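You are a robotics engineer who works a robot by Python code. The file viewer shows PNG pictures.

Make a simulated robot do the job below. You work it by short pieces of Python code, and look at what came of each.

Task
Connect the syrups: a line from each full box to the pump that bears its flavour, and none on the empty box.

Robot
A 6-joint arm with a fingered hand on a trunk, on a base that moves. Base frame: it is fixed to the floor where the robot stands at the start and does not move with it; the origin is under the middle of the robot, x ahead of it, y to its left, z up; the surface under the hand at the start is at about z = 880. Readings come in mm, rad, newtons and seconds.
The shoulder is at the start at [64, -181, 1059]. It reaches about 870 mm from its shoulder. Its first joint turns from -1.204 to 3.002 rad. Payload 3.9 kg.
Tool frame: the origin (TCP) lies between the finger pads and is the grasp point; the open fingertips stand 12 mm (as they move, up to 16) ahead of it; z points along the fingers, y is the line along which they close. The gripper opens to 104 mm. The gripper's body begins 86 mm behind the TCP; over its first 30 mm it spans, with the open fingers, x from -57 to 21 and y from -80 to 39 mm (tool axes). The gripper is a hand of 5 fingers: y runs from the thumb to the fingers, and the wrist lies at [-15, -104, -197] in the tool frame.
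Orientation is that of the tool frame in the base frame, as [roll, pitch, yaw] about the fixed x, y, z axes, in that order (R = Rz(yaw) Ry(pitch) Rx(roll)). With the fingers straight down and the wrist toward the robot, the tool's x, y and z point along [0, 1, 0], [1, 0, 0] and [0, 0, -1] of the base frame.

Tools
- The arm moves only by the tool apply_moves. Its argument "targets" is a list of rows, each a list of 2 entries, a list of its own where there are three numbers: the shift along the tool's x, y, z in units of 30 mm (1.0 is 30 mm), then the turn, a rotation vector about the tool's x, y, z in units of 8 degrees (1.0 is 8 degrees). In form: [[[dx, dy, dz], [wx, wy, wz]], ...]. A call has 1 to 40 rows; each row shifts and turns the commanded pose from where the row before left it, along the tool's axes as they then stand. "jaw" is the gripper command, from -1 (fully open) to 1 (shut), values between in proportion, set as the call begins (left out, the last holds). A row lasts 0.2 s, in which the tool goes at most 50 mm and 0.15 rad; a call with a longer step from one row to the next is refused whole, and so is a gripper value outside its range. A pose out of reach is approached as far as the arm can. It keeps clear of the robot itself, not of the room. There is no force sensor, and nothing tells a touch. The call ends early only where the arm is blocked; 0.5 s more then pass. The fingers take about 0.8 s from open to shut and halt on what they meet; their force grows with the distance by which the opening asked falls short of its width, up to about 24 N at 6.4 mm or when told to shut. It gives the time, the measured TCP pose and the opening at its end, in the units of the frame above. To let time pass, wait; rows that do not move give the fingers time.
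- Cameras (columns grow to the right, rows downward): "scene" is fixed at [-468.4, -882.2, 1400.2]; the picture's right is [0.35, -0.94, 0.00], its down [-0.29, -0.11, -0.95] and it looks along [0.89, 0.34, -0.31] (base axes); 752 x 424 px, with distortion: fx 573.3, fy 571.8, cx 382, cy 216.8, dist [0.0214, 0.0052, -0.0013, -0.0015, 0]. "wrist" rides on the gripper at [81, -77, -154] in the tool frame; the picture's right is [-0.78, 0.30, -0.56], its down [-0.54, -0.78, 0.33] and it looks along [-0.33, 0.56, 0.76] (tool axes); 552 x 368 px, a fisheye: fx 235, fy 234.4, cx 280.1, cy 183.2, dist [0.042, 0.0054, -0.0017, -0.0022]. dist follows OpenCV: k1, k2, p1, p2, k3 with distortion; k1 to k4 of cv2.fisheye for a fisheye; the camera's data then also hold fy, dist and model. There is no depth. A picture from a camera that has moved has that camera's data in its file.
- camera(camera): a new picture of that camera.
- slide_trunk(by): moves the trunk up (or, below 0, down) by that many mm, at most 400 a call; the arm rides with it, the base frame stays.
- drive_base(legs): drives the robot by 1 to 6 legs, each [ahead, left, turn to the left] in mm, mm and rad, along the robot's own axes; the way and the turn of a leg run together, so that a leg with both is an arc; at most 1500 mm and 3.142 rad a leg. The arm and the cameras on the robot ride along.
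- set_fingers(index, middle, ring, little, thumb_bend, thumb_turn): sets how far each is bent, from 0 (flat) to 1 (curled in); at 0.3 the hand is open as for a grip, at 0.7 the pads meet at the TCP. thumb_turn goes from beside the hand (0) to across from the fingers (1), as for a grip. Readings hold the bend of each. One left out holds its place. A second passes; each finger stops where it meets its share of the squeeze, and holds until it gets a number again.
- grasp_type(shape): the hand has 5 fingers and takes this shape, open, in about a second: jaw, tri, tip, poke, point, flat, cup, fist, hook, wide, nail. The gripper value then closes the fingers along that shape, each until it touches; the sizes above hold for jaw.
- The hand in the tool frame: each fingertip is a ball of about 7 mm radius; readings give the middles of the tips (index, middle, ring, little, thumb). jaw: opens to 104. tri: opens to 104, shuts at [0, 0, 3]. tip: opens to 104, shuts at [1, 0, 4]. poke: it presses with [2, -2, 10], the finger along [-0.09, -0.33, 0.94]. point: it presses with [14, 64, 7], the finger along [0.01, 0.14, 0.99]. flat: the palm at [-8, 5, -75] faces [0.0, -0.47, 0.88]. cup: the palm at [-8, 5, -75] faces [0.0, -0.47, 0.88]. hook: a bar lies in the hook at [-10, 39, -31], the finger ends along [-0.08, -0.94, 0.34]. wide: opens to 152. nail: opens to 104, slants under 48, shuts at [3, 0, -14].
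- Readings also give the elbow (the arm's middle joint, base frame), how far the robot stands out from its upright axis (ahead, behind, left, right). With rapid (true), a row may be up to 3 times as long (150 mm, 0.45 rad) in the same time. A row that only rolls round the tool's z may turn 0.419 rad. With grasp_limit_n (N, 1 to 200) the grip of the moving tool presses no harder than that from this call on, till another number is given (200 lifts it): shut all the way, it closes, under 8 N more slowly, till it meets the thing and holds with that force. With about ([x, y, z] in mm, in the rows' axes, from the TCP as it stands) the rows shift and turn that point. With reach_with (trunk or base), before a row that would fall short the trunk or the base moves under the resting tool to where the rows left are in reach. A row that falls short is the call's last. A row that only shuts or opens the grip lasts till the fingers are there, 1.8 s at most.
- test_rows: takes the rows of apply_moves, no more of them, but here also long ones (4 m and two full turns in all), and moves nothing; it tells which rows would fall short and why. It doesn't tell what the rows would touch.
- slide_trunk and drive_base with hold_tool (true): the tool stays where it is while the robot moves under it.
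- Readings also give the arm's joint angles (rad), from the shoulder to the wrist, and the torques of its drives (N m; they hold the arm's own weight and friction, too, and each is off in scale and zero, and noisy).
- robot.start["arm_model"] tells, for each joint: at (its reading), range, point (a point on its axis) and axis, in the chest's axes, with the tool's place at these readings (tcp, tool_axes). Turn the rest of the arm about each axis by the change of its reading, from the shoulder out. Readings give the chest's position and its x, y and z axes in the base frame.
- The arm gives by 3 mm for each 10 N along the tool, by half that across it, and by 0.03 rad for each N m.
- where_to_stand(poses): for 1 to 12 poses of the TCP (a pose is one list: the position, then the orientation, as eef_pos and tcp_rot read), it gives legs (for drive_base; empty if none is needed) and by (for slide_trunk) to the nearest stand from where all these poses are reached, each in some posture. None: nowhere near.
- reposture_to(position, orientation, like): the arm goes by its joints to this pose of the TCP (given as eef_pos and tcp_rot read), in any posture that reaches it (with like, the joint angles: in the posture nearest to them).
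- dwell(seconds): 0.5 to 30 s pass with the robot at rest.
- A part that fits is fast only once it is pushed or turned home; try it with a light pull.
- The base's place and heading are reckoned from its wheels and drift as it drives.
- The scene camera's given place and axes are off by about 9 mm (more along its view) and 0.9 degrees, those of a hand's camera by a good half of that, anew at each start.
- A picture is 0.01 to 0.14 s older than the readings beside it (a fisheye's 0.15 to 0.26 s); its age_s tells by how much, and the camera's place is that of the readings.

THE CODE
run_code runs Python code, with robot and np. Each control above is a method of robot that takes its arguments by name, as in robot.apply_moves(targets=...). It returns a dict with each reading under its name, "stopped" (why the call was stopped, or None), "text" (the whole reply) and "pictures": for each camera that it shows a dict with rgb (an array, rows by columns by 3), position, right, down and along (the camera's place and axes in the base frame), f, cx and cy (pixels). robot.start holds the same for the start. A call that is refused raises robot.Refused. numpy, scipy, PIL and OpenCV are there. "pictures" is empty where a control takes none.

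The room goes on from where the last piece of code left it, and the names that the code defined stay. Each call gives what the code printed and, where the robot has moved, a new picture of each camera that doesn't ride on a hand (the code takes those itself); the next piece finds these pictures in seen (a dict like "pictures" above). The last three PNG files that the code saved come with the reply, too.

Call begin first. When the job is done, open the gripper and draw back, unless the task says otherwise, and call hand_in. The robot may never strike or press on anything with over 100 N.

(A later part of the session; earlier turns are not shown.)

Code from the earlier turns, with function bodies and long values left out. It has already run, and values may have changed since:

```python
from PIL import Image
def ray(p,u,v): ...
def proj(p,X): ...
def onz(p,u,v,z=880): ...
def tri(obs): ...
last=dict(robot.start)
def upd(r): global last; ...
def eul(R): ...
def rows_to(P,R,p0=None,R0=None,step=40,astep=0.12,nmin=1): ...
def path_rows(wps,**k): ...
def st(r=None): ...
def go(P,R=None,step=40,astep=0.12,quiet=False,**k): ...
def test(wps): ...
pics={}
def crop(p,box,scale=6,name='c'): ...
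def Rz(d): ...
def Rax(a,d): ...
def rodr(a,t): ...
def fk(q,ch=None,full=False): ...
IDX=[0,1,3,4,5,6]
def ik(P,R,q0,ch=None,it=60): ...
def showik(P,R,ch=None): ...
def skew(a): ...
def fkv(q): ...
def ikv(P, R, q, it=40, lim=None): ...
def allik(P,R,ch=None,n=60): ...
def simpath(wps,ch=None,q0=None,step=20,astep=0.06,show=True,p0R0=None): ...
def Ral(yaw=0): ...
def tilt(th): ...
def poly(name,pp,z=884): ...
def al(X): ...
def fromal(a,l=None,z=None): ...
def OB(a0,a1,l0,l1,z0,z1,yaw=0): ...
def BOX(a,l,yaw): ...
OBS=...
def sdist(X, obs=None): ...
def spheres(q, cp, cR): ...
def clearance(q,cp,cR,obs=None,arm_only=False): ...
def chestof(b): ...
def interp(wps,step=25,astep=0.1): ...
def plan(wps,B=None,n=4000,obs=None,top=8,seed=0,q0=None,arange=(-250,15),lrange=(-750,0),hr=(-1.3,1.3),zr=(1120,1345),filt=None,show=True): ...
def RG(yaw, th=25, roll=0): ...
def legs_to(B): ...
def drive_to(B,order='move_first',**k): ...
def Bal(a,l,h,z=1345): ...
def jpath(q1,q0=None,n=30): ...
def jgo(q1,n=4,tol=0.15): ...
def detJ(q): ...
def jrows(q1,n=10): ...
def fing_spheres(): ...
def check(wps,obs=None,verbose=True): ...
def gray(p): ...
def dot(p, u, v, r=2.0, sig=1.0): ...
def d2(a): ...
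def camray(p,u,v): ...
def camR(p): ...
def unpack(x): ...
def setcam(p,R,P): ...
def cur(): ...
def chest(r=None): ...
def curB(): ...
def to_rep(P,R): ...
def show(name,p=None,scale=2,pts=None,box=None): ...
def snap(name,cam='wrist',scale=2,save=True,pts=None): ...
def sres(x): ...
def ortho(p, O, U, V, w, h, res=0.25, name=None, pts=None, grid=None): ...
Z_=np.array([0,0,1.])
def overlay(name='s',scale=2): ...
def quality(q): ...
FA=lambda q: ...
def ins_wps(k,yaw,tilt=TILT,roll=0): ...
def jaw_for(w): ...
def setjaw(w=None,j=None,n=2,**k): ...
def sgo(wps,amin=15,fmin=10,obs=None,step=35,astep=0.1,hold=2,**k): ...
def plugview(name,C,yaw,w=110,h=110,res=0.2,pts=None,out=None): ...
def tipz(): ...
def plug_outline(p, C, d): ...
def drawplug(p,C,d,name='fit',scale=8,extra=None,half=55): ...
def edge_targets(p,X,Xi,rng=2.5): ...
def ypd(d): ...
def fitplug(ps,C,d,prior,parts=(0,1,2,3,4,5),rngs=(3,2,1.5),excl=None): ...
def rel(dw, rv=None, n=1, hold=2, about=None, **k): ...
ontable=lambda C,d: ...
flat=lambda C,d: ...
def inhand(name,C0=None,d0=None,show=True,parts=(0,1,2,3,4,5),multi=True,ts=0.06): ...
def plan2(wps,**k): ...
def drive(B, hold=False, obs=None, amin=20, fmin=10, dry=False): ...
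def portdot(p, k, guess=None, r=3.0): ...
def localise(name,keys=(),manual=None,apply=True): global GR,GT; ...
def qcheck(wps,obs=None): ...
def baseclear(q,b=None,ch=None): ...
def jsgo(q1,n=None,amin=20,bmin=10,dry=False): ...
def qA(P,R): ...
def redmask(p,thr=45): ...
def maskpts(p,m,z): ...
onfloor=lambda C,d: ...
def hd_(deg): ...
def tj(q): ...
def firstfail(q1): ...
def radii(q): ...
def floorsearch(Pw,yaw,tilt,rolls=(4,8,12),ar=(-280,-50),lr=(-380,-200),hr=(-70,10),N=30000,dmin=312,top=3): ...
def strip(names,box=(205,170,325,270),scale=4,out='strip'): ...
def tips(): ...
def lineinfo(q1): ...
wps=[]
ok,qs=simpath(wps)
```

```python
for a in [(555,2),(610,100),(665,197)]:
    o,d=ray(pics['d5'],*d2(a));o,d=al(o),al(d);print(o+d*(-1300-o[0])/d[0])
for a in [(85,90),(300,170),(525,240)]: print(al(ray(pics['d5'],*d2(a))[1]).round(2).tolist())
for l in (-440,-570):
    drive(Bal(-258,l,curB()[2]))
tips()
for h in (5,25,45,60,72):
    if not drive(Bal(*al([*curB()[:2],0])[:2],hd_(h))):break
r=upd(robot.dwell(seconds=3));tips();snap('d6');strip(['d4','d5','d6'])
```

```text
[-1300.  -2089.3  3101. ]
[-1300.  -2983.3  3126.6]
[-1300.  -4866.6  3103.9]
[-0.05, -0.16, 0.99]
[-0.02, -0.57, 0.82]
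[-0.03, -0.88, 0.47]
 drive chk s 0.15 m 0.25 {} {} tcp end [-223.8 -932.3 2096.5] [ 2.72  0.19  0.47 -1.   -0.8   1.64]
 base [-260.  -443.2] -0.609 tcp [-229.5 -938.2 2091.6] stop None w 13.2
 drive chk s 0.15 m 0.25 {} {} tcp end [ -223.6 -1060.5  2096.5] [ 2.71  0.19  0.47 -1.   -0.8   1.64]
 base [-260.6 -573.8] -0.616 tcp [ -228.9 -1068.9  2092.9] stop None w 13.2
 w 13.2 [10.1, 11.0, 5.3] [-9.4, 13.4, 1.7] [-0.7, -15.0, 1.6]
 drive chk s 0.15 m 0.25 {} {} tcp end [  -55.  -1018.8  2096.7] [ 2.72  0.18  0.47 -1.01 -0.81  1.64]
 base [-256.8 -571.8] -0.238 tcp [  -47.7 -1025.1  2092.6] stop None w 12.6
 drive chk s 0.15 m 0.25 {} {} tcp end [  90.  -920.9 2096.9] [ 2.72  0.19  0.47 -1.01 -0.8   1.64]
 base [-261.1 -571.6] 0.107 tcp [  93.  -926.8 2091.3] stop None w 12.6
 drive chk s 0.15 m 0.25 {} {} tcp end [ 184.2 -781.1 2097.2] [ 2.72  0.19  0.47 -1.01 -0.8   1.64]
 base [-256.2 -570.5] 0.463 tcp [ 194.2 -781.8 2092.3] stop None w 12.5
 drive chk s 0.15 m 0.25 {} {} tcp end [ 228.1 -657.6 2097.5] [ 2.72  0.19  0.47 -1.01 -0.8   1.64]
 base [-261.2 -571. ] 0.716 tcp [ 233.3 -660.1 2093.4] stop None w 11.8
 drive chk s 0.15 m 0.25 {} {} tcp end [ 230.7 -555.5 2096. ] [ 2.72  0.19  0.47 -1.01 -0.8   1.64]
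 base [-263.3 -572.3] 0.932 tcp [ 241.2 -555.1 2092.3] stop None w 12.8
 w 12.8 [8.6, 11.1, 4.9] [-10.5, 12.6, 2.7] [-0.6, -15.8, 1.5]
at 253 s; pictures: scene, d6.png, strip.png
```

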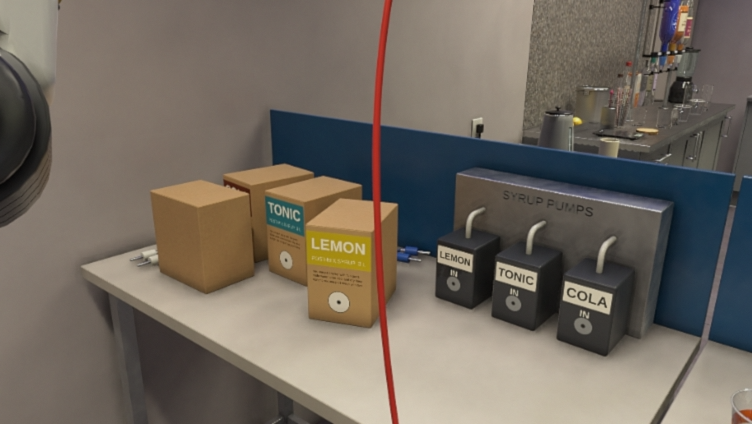

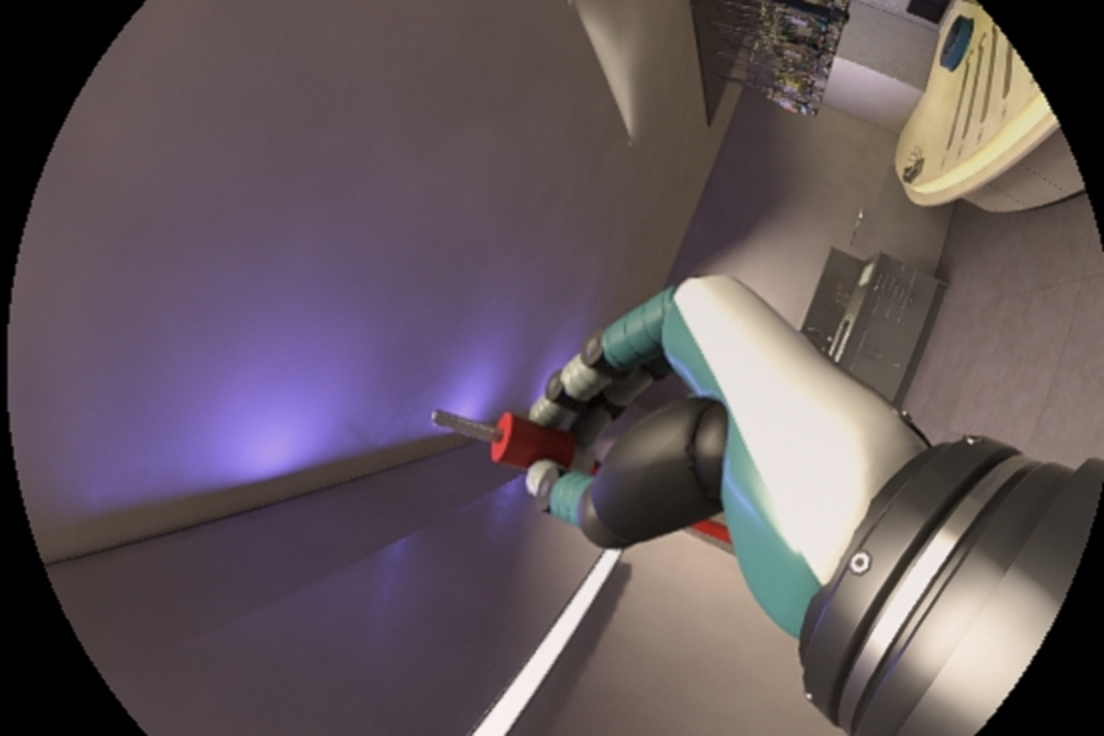

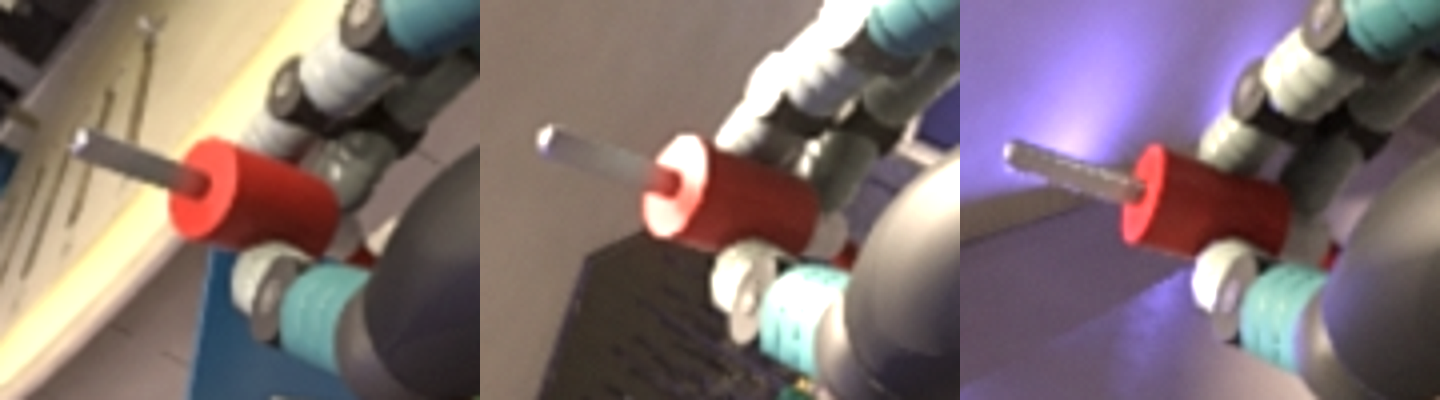

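```python
l=al([*curB()[:2],0])[1]
drive(Bal(-130,l,curB()[2]));snap('s1','scene')
drive(Bal(15,l,curB()[2]));r=upd(robot.dwell(seconds=1));tips();snap('s2','scene')
```

```text
drive chk s 0.15 m 0.25 {} {} tcp end [ 361.8 -554.3 2096.7] [ 2.72  0.19  0.47 -1.01 -0.8   1.64]
 base [-124.  -572.2] 0.934 tcp [ 375.3 -552.3 2093.9] stop None w 12.3
 drive chk s 0.15 m 0.25 {} {} tcp end [ 504.6 -552.5 2097.4] [ 2.72  0.18  0.47 -1.01 -0.8   1.64]
 base [  19.8 -573.4] 0.929 tcp [ 514.8 -552.  2093.1] stop None w 11.5
 w 0.2 [8.0, 2.8, 4.1] [-8.0, 5.0, 2.7] [-1.0, -5.0, 3.0]
at 263 s; pictures: scene, s1.png, s2.png
```

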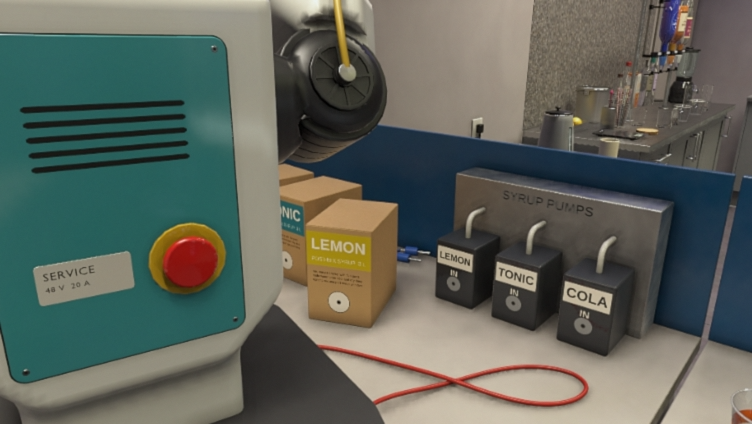

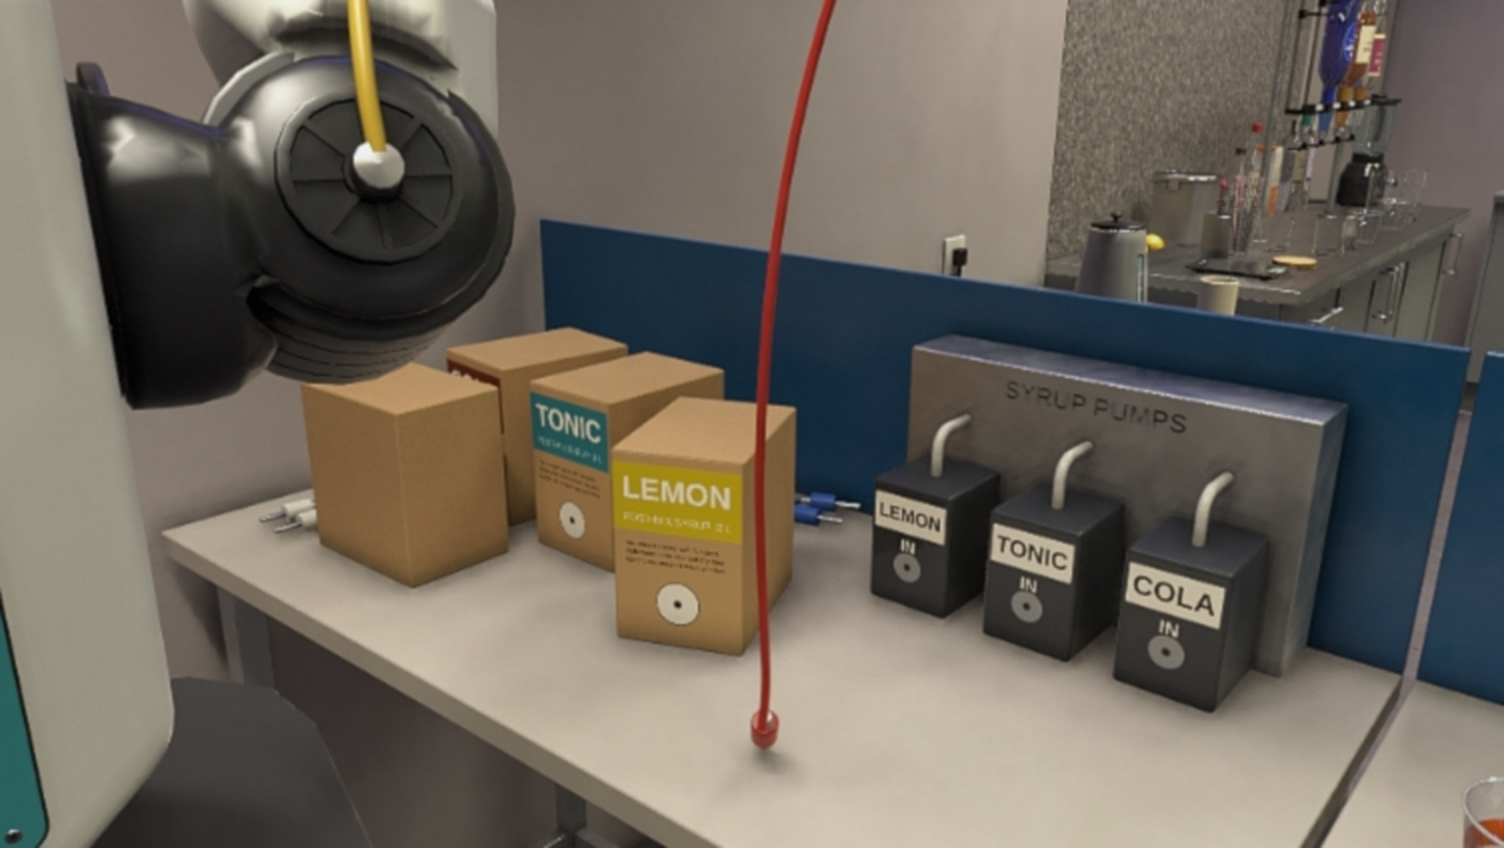

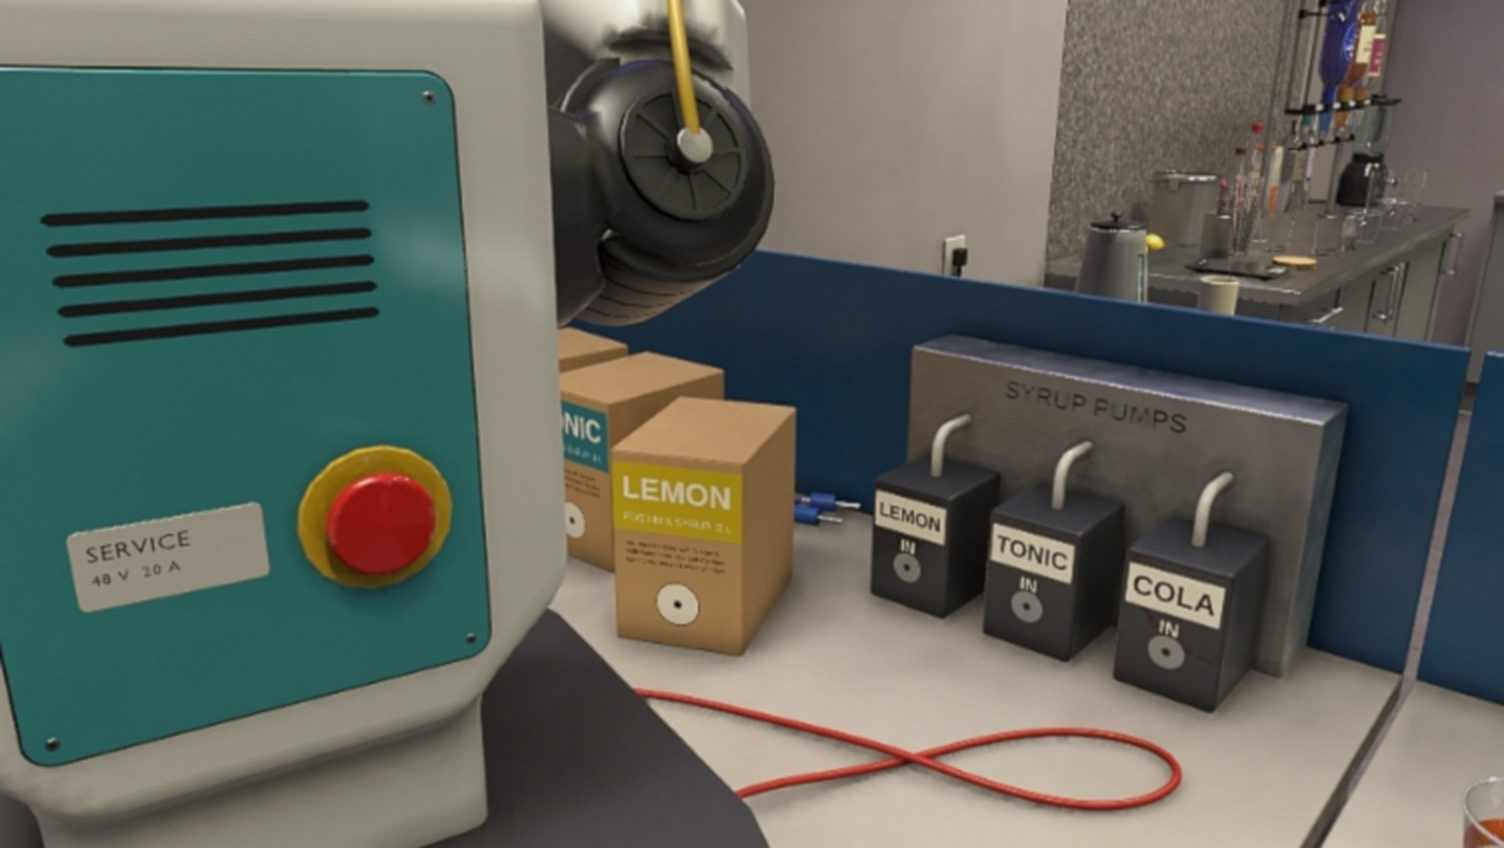

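```python
drive(Bal(-230,l,curB()[2]));snap('s3','scene')
```

```text
drive chk s 0.14 m 0.25 {} {} tcp end [ 262.3 -553.4 2095.6] [ 2.72  0.19  0.46 -1.01 -0.8   1.64]
 base [-239.1 -569.5] 0.931 tcp [ 266.1 -554.1 2093.9] stop None w 0.2
at 269 s; pictures: scene, s3.png
```

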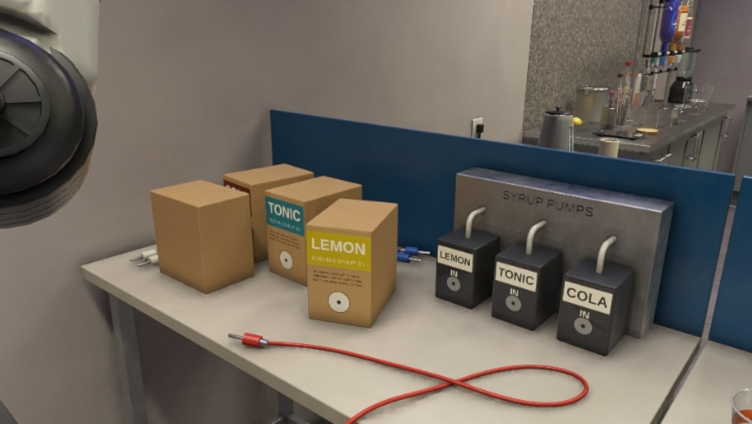

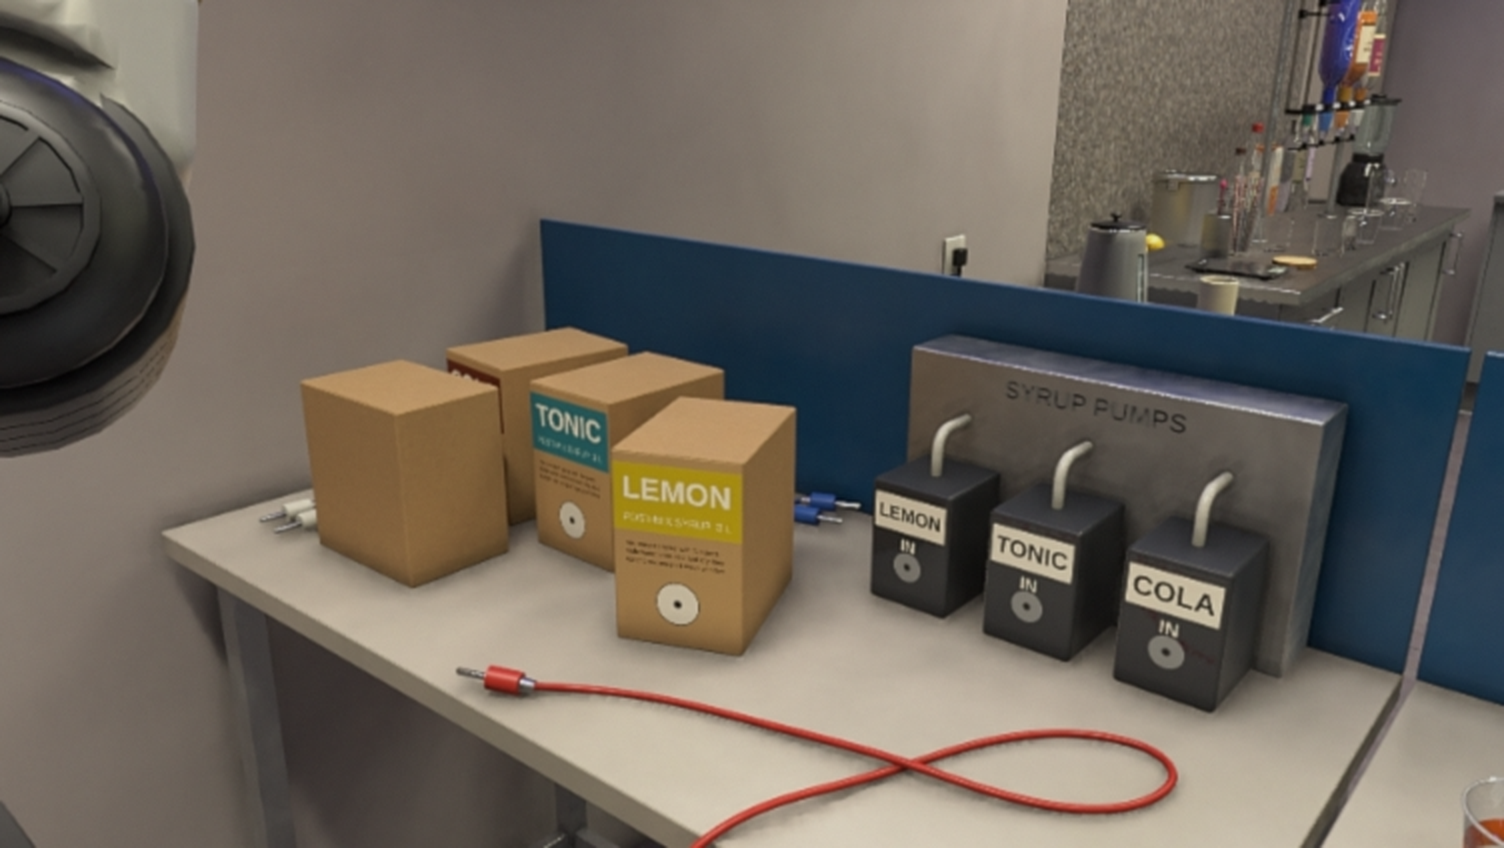

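```python
snap('s4','scene',save=False)
drive(Bal(*al([*curB()[:2],0])[:2],hd_(28)))
def fastj(q1):
    n=int(np.ceil(np.abs(np.array(q1)-np.array(last['joint angles'])).max()/0.05));rows=jrows(q1,n)
    return n
qm=np.array([1.5,0.2,0,1.6,-0.7,-1.4,1.75])
jsgo(qm,n=14)
cands=[(P,R,qA(P,R)) for P,R in [(fromal(230,-600,1000),RG(10,45)),(fromal(260,-620,1000),RG(20,40)),(fromal(300,-620,1020),RG(20,30))]]
print([None if c[2] is None else np.array2string(c[2][IDX],precision=2) for c in cands])
for P,R,q in cands:
    if q is not None and jsgo(q,n=12):break
setjaw(70,n=1)
snap('h1');snap('s5','scene',save=False)
ims=[pics[n]['rgb'][320:424,200:620] for n in ('s2','s3','s4','s5')]
Image.fromarray(np.vstack(ims)).resize((840,832),Image.BICUBIC).save('o.png')
```

```text
drive chk s 0.15 m 0.25 {} {} tcp end [ 126.1 -899.8 2095.9] [ 2.72  0.19  0.46 -1.01 -0.8   1.64]
 base [-234.3 -576.2] 0.134 tcp [ 126.  -915.5 2093.1] stop None w 0.2
 jchk {} s 0.15 m 0.25 det -1.39 -0.66 tcp end [ 396.9 -743.  1709.7] zmin 1710.0
 at [ 403.  -749.2 1705.9] [1.499, 0.208, 0.0, 1.607, -0.689, -1.401, 1.749] None []
[None, '[-0.07 -0.37  1.99 -1.04 -1.25  1.77]', '[ 0.18 -0.24  1.89 -0.93 -1.56  1.62]']
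 jchk {} s 0.37 m -0.48 det -1.2 -0.72 tcp end [ 260. -620. 1000.] zmin 1000.0
NOT MOVED would fall short: row 17, 18, 19, 20, 21, 22, 23, 24 (row 17: the arm would meet the robot's body; short by 5.0 mm and 0.0 rad; another posture of the arm reaches the last pose; with reach_with the robot looks for a place from which the rows are in reach)

 jchk {} s 0.42 m -0.05 det -1.2 -0.96 tcp end [ 300. -620. 1020.] zmin 1020.0
NOT MOVED would fall short: row 21, 22, 23, 24 (row 21: the arm would meet the robot's body; short by 8.0 mm and 0.017 rad; another posture of the arm reaches the last pose; with reach_with the robot looks for a place from which the rows are in reach)

 jaw w 72.4 [9.2, 43.0, 3.8] [-7.9, 42.7, 4.4] [-0.4, -44.6, 3.5]
at 276 s; pictures: scene, h1.png, o.png
```

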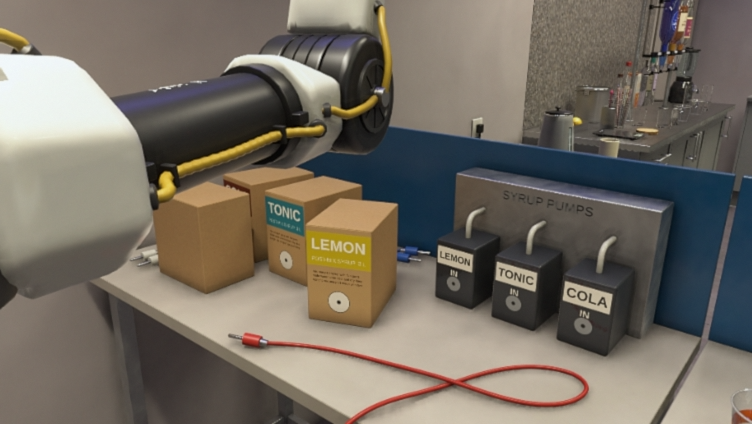

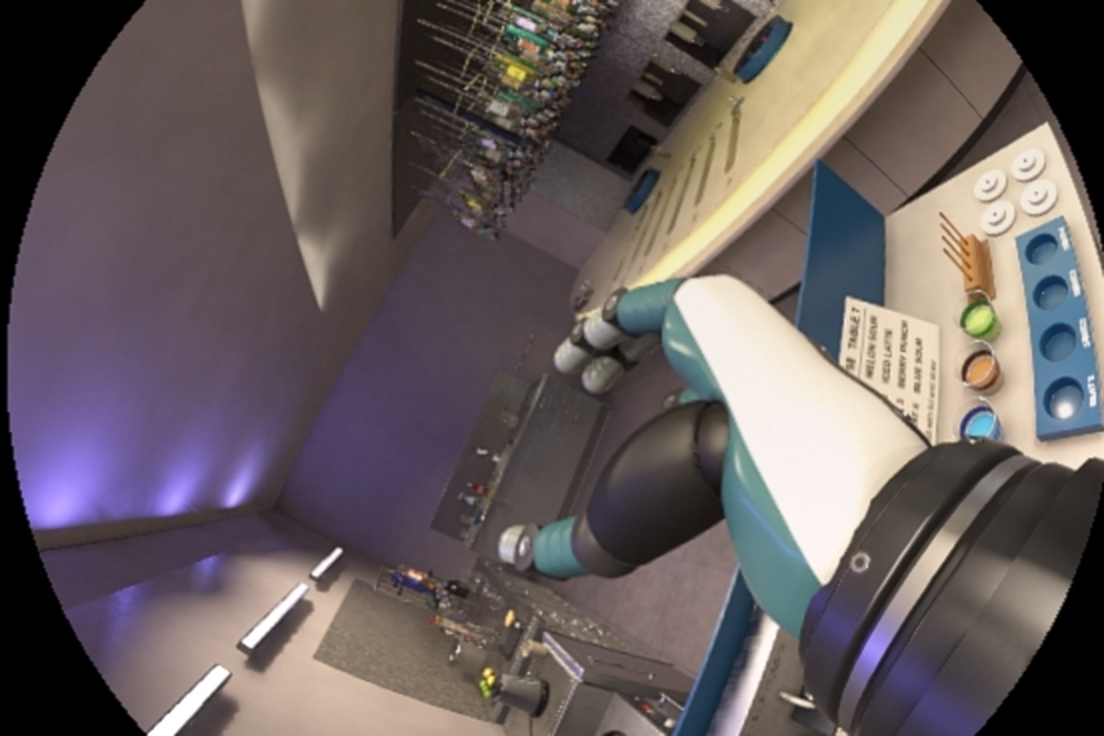

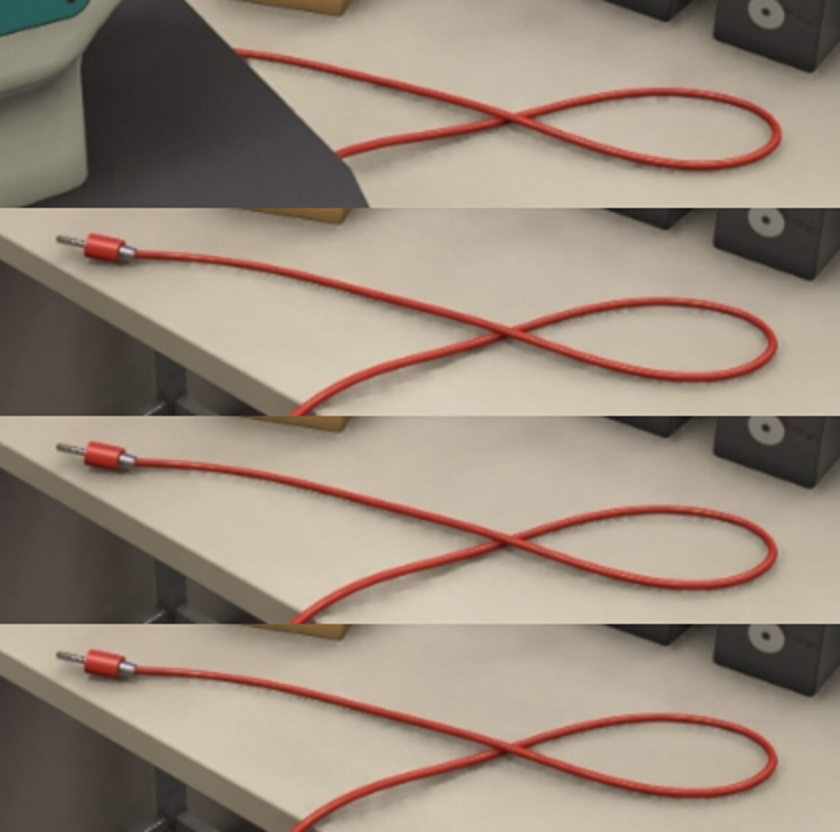

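```python
drive(Bal(-240,-330,hd_(15)))
cands=[(P,R,qA(P,R)) for P,R in [(fromal(300,-580,1020),RG(30,25)),(fromal(330,-600,1040),RG(30,25))]]
for P,R,q in cands:
    if q is not None and jsgo(q,n=14):break
snap('h2');localise('h2',['pl','pt','pc'])
```

```text
drive chk s 0.44 m 0.61 {} {} tcp end [ 343.  -627.9 1710. ] [ 1.5   0.21  1.61 -0.69 -1.4   1.75]
 base [-241.8 -321.4] -0.073 tcp [ 348.1 -624.9 1705.6] stop None w 72.5
 jchk {} s 0.31 m 0.43 det -1.2 -0.66 tcp end [ 300. -580. 1020.] zmin 1020.0
 at [ 300.1 -585.1 1018.3] [0.072, 0.368, 0.0, 2.035, -0.185, -1.576, 1.473] None []
   pl sc 0.66 off [  0.  -10.6   0.3]
   pt sc 0.66 off [ -0.  -11.4  -0.8]
   pc sc 0.65 off [ -0.  -12.9  -2.1]
 localise base shift [-1.2 -2.9 -0.5] yaw 0.82 tcp shift [ 2.6  4.9 -0.5] res px [[0.1, -0.0], [-0.1, 0.1], [-0.1, -0.0]]
at 286 s; pictures: scene, h2.png
```

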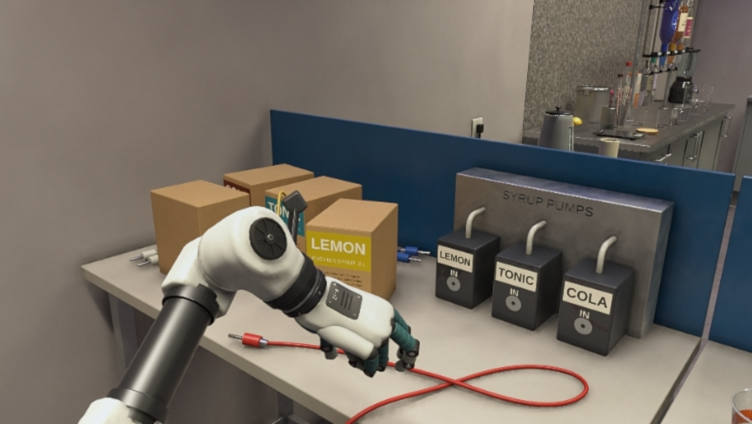

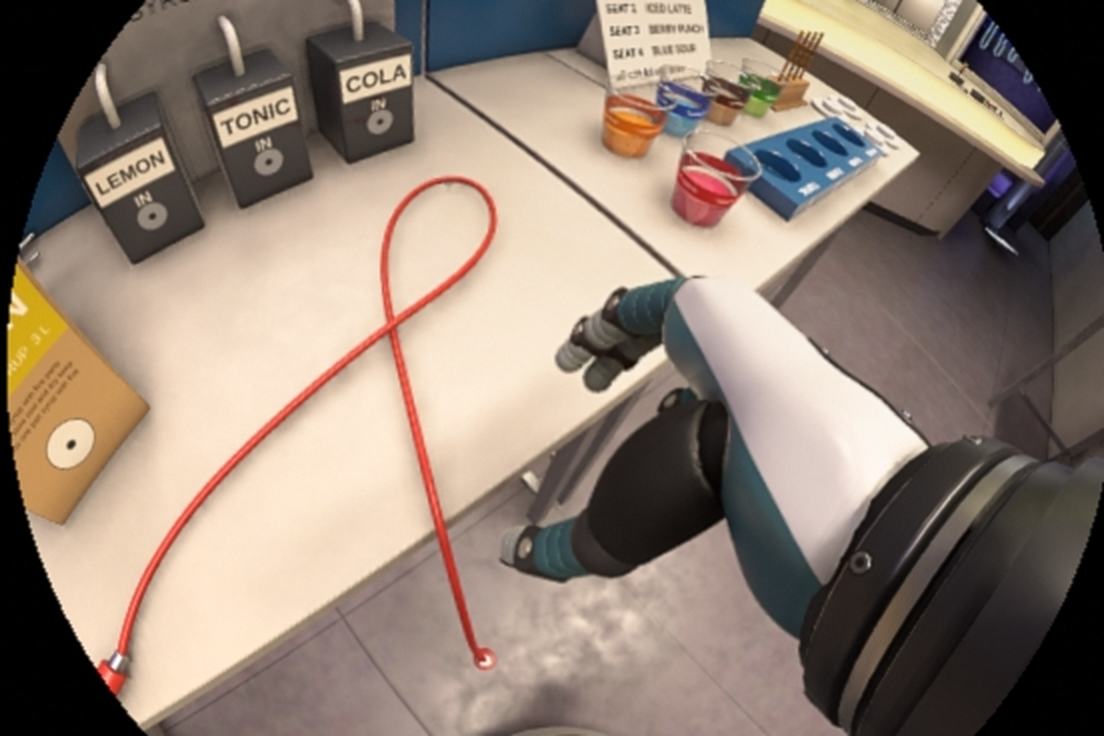

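```python
sgo([(fromal(290,-450,1000),RG(30,25))]);snap('h3')
def onplane(p,u,v,O,N):
    o,d=ray(p,u,v);return o+d*((O-o)@N)/(d@N)
for a in [(392,325),(420,445),(440,527),(470,640),(485,659)]:print(al(onz(pics['h2'],*d2(a),886)))
print(al(pics['h2']['position']))
```

```text
chk ok True s 0.31 m -0.03 arm {} fing {} [ 0.16 -0.2   1.91 -0.71 -1.46  1.29]
NOT MOVED
[ 490.7 -586.8  886. ]
[ 388.2 -550.5  886. ]
[ 331.7 -528.6  886. ]
[ 261.5 -499.8  886. ]
[ 246.5 -499.6  886. ]
[ 264.2 -506.1 1198.6]
at 286 s; pictures: h3.png
```

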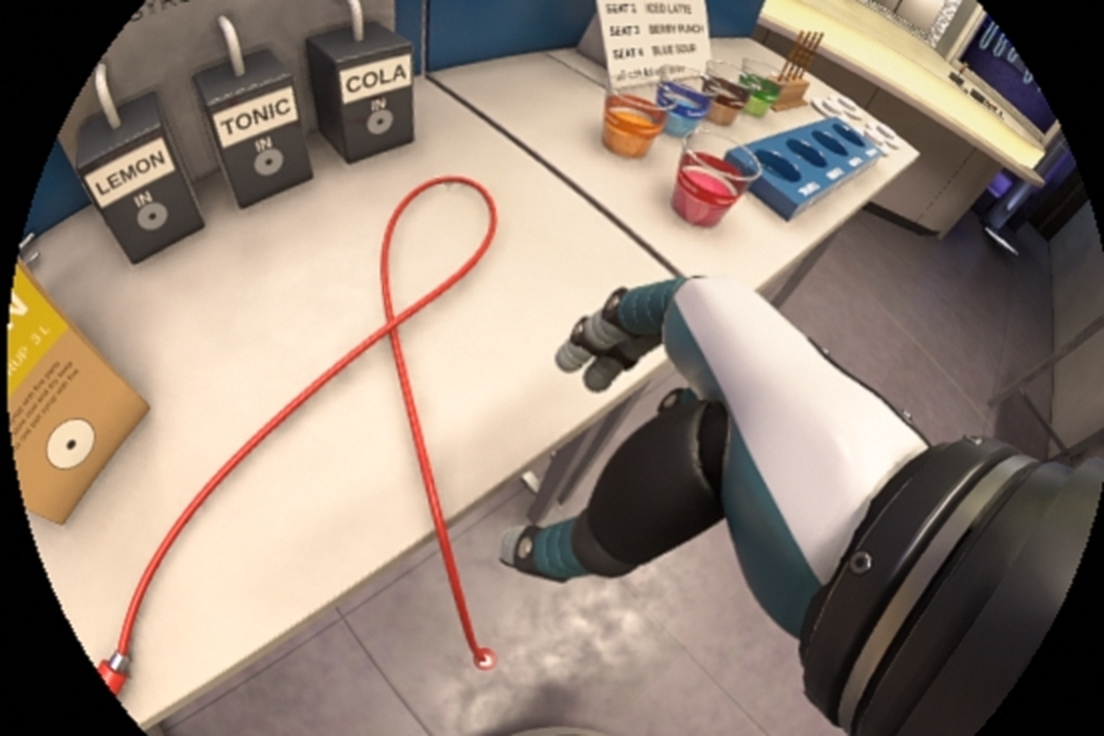

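```python
sgo([(fromal(290,-690,980),RG(55,25))]);snap('h3')
```

```text
IK FAIL at [ 291.6 -676.3  984.8] [-0.66  1.41  0.    1.95  0.22 -0.69  2.16]
 chk ok False s 0.08 m 0.43 arm {} fing {} [-0.45  1.16  2.    0.28 -0.92  1.88]
NOT MOVED
at 286 s; pictures: h3.png
```

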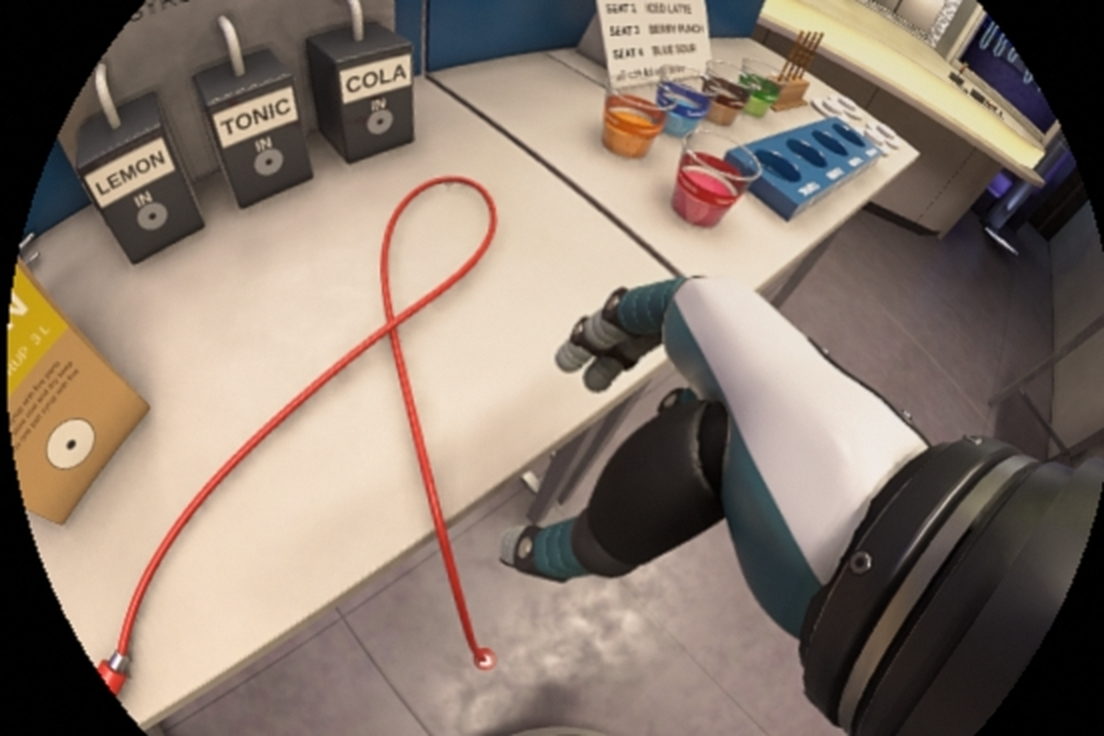

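```python
b=al([*curB()[:2],0]);drive(Bal(b[0],b[1]+140,curB()[2]));snap('h3');localise('h3',['pt','pc','bl'])
O_=fromal(331.7,-528.6,886);dirc=fromal(490.7,-586.8,886)-O_;dirc/=np.linalg.norm(dirc);Nn=np.cross(dirc,Z_)
ortho('h3',O_-dirc*30-Z_*80,dirc,-Z_,260,300,0.4,grid=20,name='o');print(ypd(dirc))
```

```text
drive chk s 0.31 m 0.43 {} {} tcp end [ 296.7 -439.1 1021.4] [ 0.07  0.37  2.04 -0.18 -1.58  1.47]
 base [-241.  -181.2] -0.058 tcp [ 298.6 -437.9 1018.3] stop None w 72.5
   pt sc 0.65 off [-0.  -3.6 -2.8]
   pc sc 0.60 off [ 0.  -4.7 -3. ]
   bl sc 0.93 off [ 0.6 -1.4 -3.2]
 localise base shift [ 1.  -1.3  0.9] yaw 0.23 tcp shift [2.  0.9 0.9] res px [[0.0, -0.2], [0.0, -0.1], [-0.0, 0.1]]
(-20.1, 0.0)
at 288 s; pictures: scene, h3.png, o.png
```

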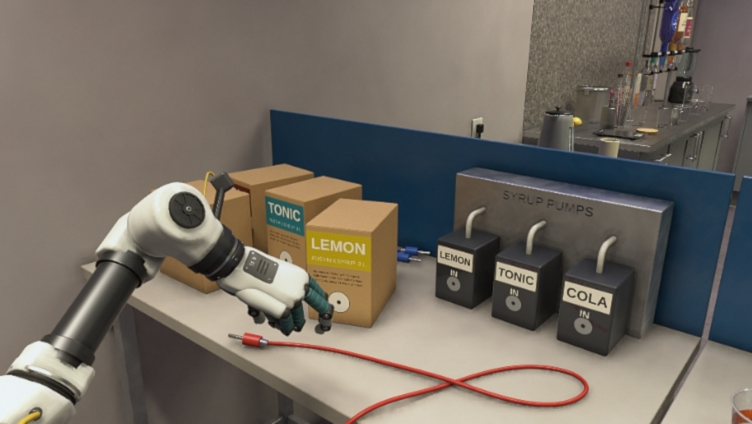

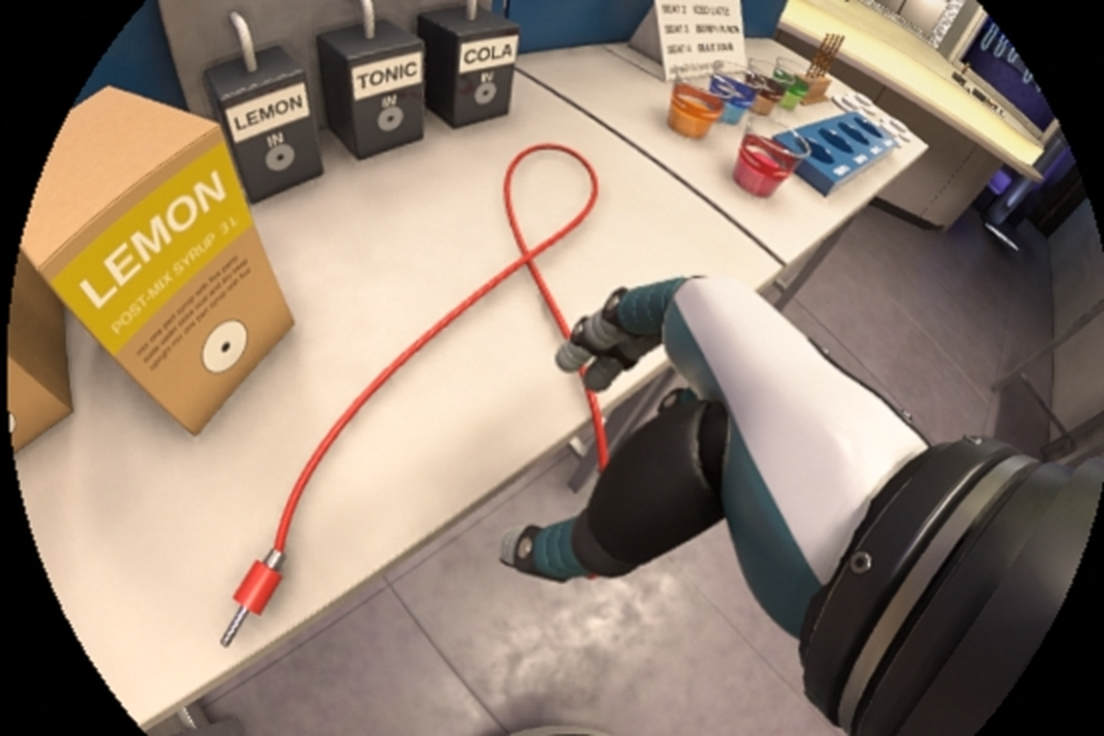

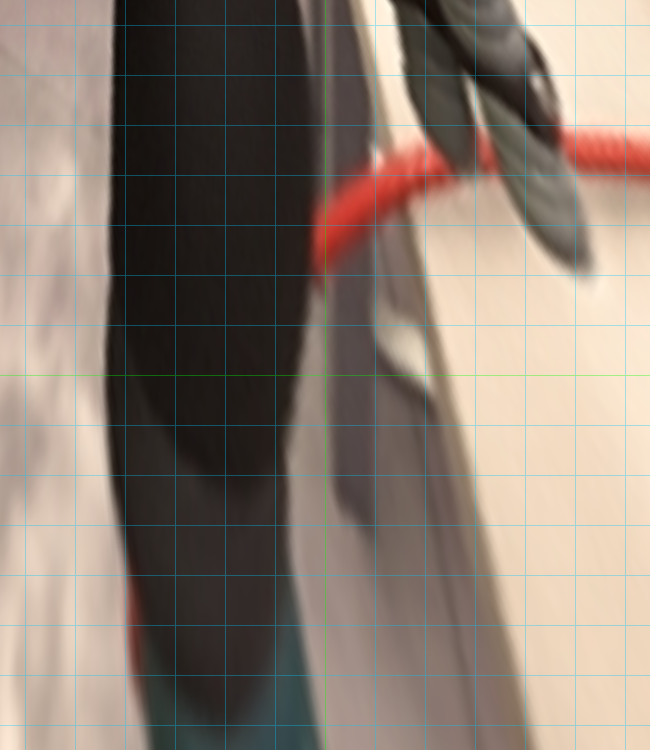

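```python
Rg=RG(-20,50);Gc=fromal(287,-512,846);Pg=Gc+Rg[:,2]*13
wpsB=[(Pg-Rg[:,2]*80,Rg),(Pg,Rg),(fromal(290,-530,980),RG(0,30)),(fromal(330,-600,1110),RG(30,15)),(fromal(420,-700,1120),RG(70,10)),(fromal(410,-680,1020),RG(85,5)),(fromal(400,-645,910),RG(90,0))]
plan(wpsB,B=curB(),n=60,filt=FA)
res=plan2(wpsB,arange=(-280,0),lrange=(-700,-10),hr=(-0.9,0.8),zr=(1280,1345))
```

```text
a,l [-240.  -182.5] h -0.05 z 1345 | sc 0.33 s 0.05 m 0.14 cl 106 [-0.11  0.1   1.56 -0.94 -1.37  2.69] [ 0.45  0.76  0.95  0.78 -0.91 -0.17]
a,l [-280.  -202.2] h -0.00 z 1299 | sc 0.77 s 0.13 m 0.24 cl 106 [-0.01  0.13  1.62 -0.89 -1.49  2.59] [ 0.55  0.79  0.94  0.74 -0.99 -0.13]
a,l [-43.2 -31.1] h -0.53 z 1345 | sc 0.74 s 0.13 m 0.21 cl 106 [-0.36  0.19  1.77 -0.85 -0.96  2.5 ] [ 0.67  0.6   0.83  0.85 -1.07 -0.69]
a,l [-95.  -47.3] h -0.43 z 1309 | sc 0.72 s 0.12 m 0.25 cl 106 [-0.3   0.2   1.85 -0.8  -1.14  2.44] [ 0.67  0.66  0.9   0.84 -1.1  -0.55]
at 288 s; pictures: none, as the robot has not moved
```

```python
drive(Bal(-270,-240,0.0))
wpsB=[(Pg-Rg[:,2]*80,Rg),(Pg,Rg),(fromal(300,-530,980),RG(0,30)),(fromal(370,-590,1110),RG(25,15)),(fromal(430,-690,1120),RG(60,10)),(fromal(410,-680,1020),RG(80,5)),(fromal(400,-645,910),RG(90,0))]
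ok,qs=simpath(wpsB);print(np.array2string(quality(qs)[0][::4],precision=2),np.array2string(quality(qs)[1][::4],precision=2))
if sgo([(fromal(250,-500,1000),RG(0,40)),wpsB[0]]):
    snap('h4',pts=[Gc,Pg,O_]);localise('h4',['pt','pc'],apply=False)
```

```text
drive chk s 0.30 m 0.43 {} {} tcp end [ 282.7 -463.2 1021.4] [ 0.07  0.37  2.04 -0.18 -1.58  1.48]
 base [-271.7 -245.6] -0.005 tcp [ 281.7 -467.6 1018.8] stop None w 72.5
 wp [  64.8 -545.2  889.1] [-0.    0.02  0.    1.47 -1.02 -1.41  2.71] elbow [-298.  -328.7 1014.2]
 wp [ 112.4 -583.8  837.6] [ 0.18  0.09  0.    1.07 -0.99 -1.27  2.88] elbow [-239.9 -354.1 1026. ]
 wp [ 111.1 -598.8  980. ] [ 0.16  0.31  0.    1.72 -0.47 -1.63  1.97] elbow [-247.1 -422.4 1038.4]
 wp [ 157.8 -678.3 1110. ] [ 0.51  0.64  0.    1.62  0.02 -1.76  1.34] elbow [-172.1 -520.4 1127.7]
 wp [ 181.9 -792.4 1120. ] [ 0.73  0.85  0.    1.14  0.49 -1.34  0.54] elbow [-161.3 -572.8 1202.6]
 wp [ 166.3 -776.4 1020. ] [ 0.52  0.86  0.    1.13  0.71 -1.13  0.19] elbow [-195.8 -574.7 1173.1]
 wp [ 168.2 -740.1  910. ] [ 0.46  0.71  0.    1.    0.65 -0.93 -0.04] elbow [-190.5 -538.2 1132.4]
[0.32 0.38 0.42 0.43 0.42 0.36 0.4  0.44 0.38 0.32 0.29 0.26 0.24 0.22 0.22 0.23] [0.46 0.38 0.22 0.12 0.08 0.17 0.36 0.48 0.33 0.27 0.29 0.47 0.61 0.74 0.88 1.01]
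 chk ok True s 0.30 m 0.07 arm {} fing {} [-0.    0.01  1.46 -1.03 -1.41  2.71]
 at [ 242.9 -495.1  887.4] err [ 4.2 -0.7 -1.7] rot err deg [-0.  -0.2  0.1] w 72.5
   pt sc 0.67 off [-0.  -1.4  1.4]
   pc sc 0.65 off [ 0. -2.  2.]
 localise base shift [-4.9 -4.5 -0.9] yaw 0.41 tcp shift [-3.1 -0.9 -0.9] res px [[0.0, -0.2], [0.1, 0.3]]
at 294 s; pictures: scene, h4.png
```

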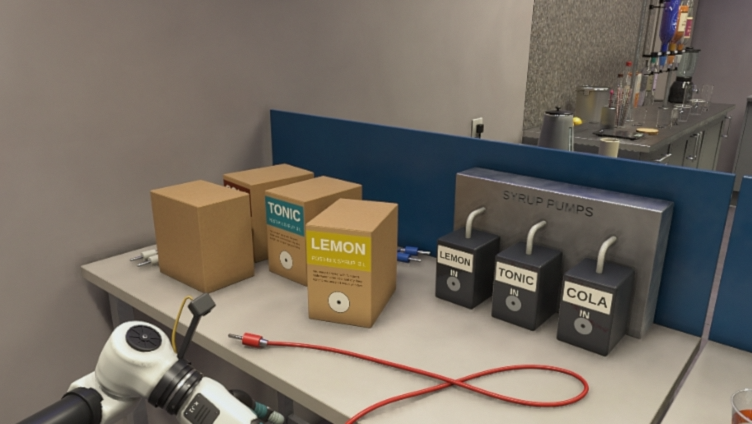

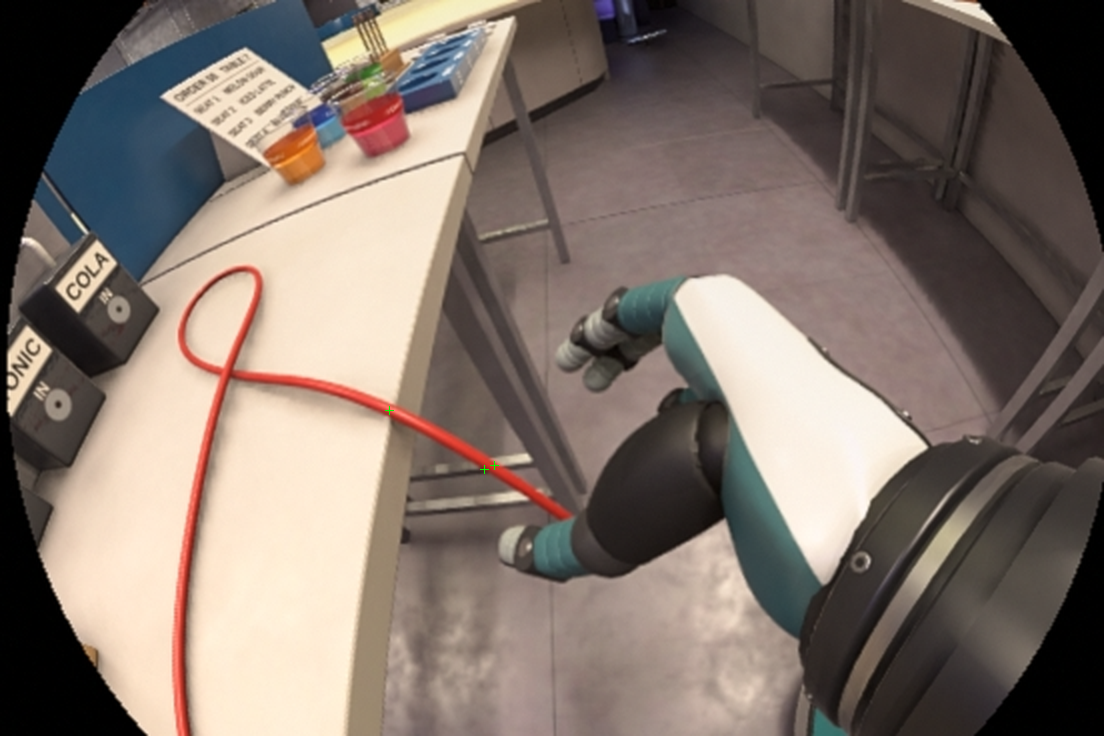

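```python
setjaw(56)
if sgo([(Pg+Rg[:,2]*2,Rg)],fmin=4,step=20):
    snap('h5',save=False);setjaw(j=1,n=2,grasp_limit_n=10);snap('h6',save=False)
    sgo([(cur()[0]+fromal(-15,0,60),RG(-12,42))],fmin=4,step=15);snap('h7');strip(['h5','h6','h7'],box=(180,130,340,300),scale=3)
```

```text
jaw w 58.5 [8.8, 35.7, 4.0] [-7.8, 36.7, 3.4] [1.4, -36.9, 2.8]
 chk ok True s 0.34 m 0.08 arm {'table': 49} fing {'table': 9, 'apron': 28} [ 0.17  0.09  1.07 -1.   -1.27  2.88]
 at [ 296.7 -517.7  836.9] err [-1.1 -1.7  0.5] rot err deg [-0.  -0.1  0.1] w 58.8
 jaw w 0.0 [9.0, 4.1, 2.1] [-9.6, 1.9, 4.2] [1.0, -2.8, 3.0]
 chk ok True s 0.34 m 0.13 arm {'table': 50} fing {'table': 19, 'apron': 39} [ 0.07  0.14  1.48 -0.79 -1.4   2.45]
 at [ 280.6 -516.   895.8] err [-1.4  1.7 -1.4] rot err deg [ 0.1  0.3 -0.5] w 0.0
at 302 s; pictures: scene, h7.png, strip.png
```

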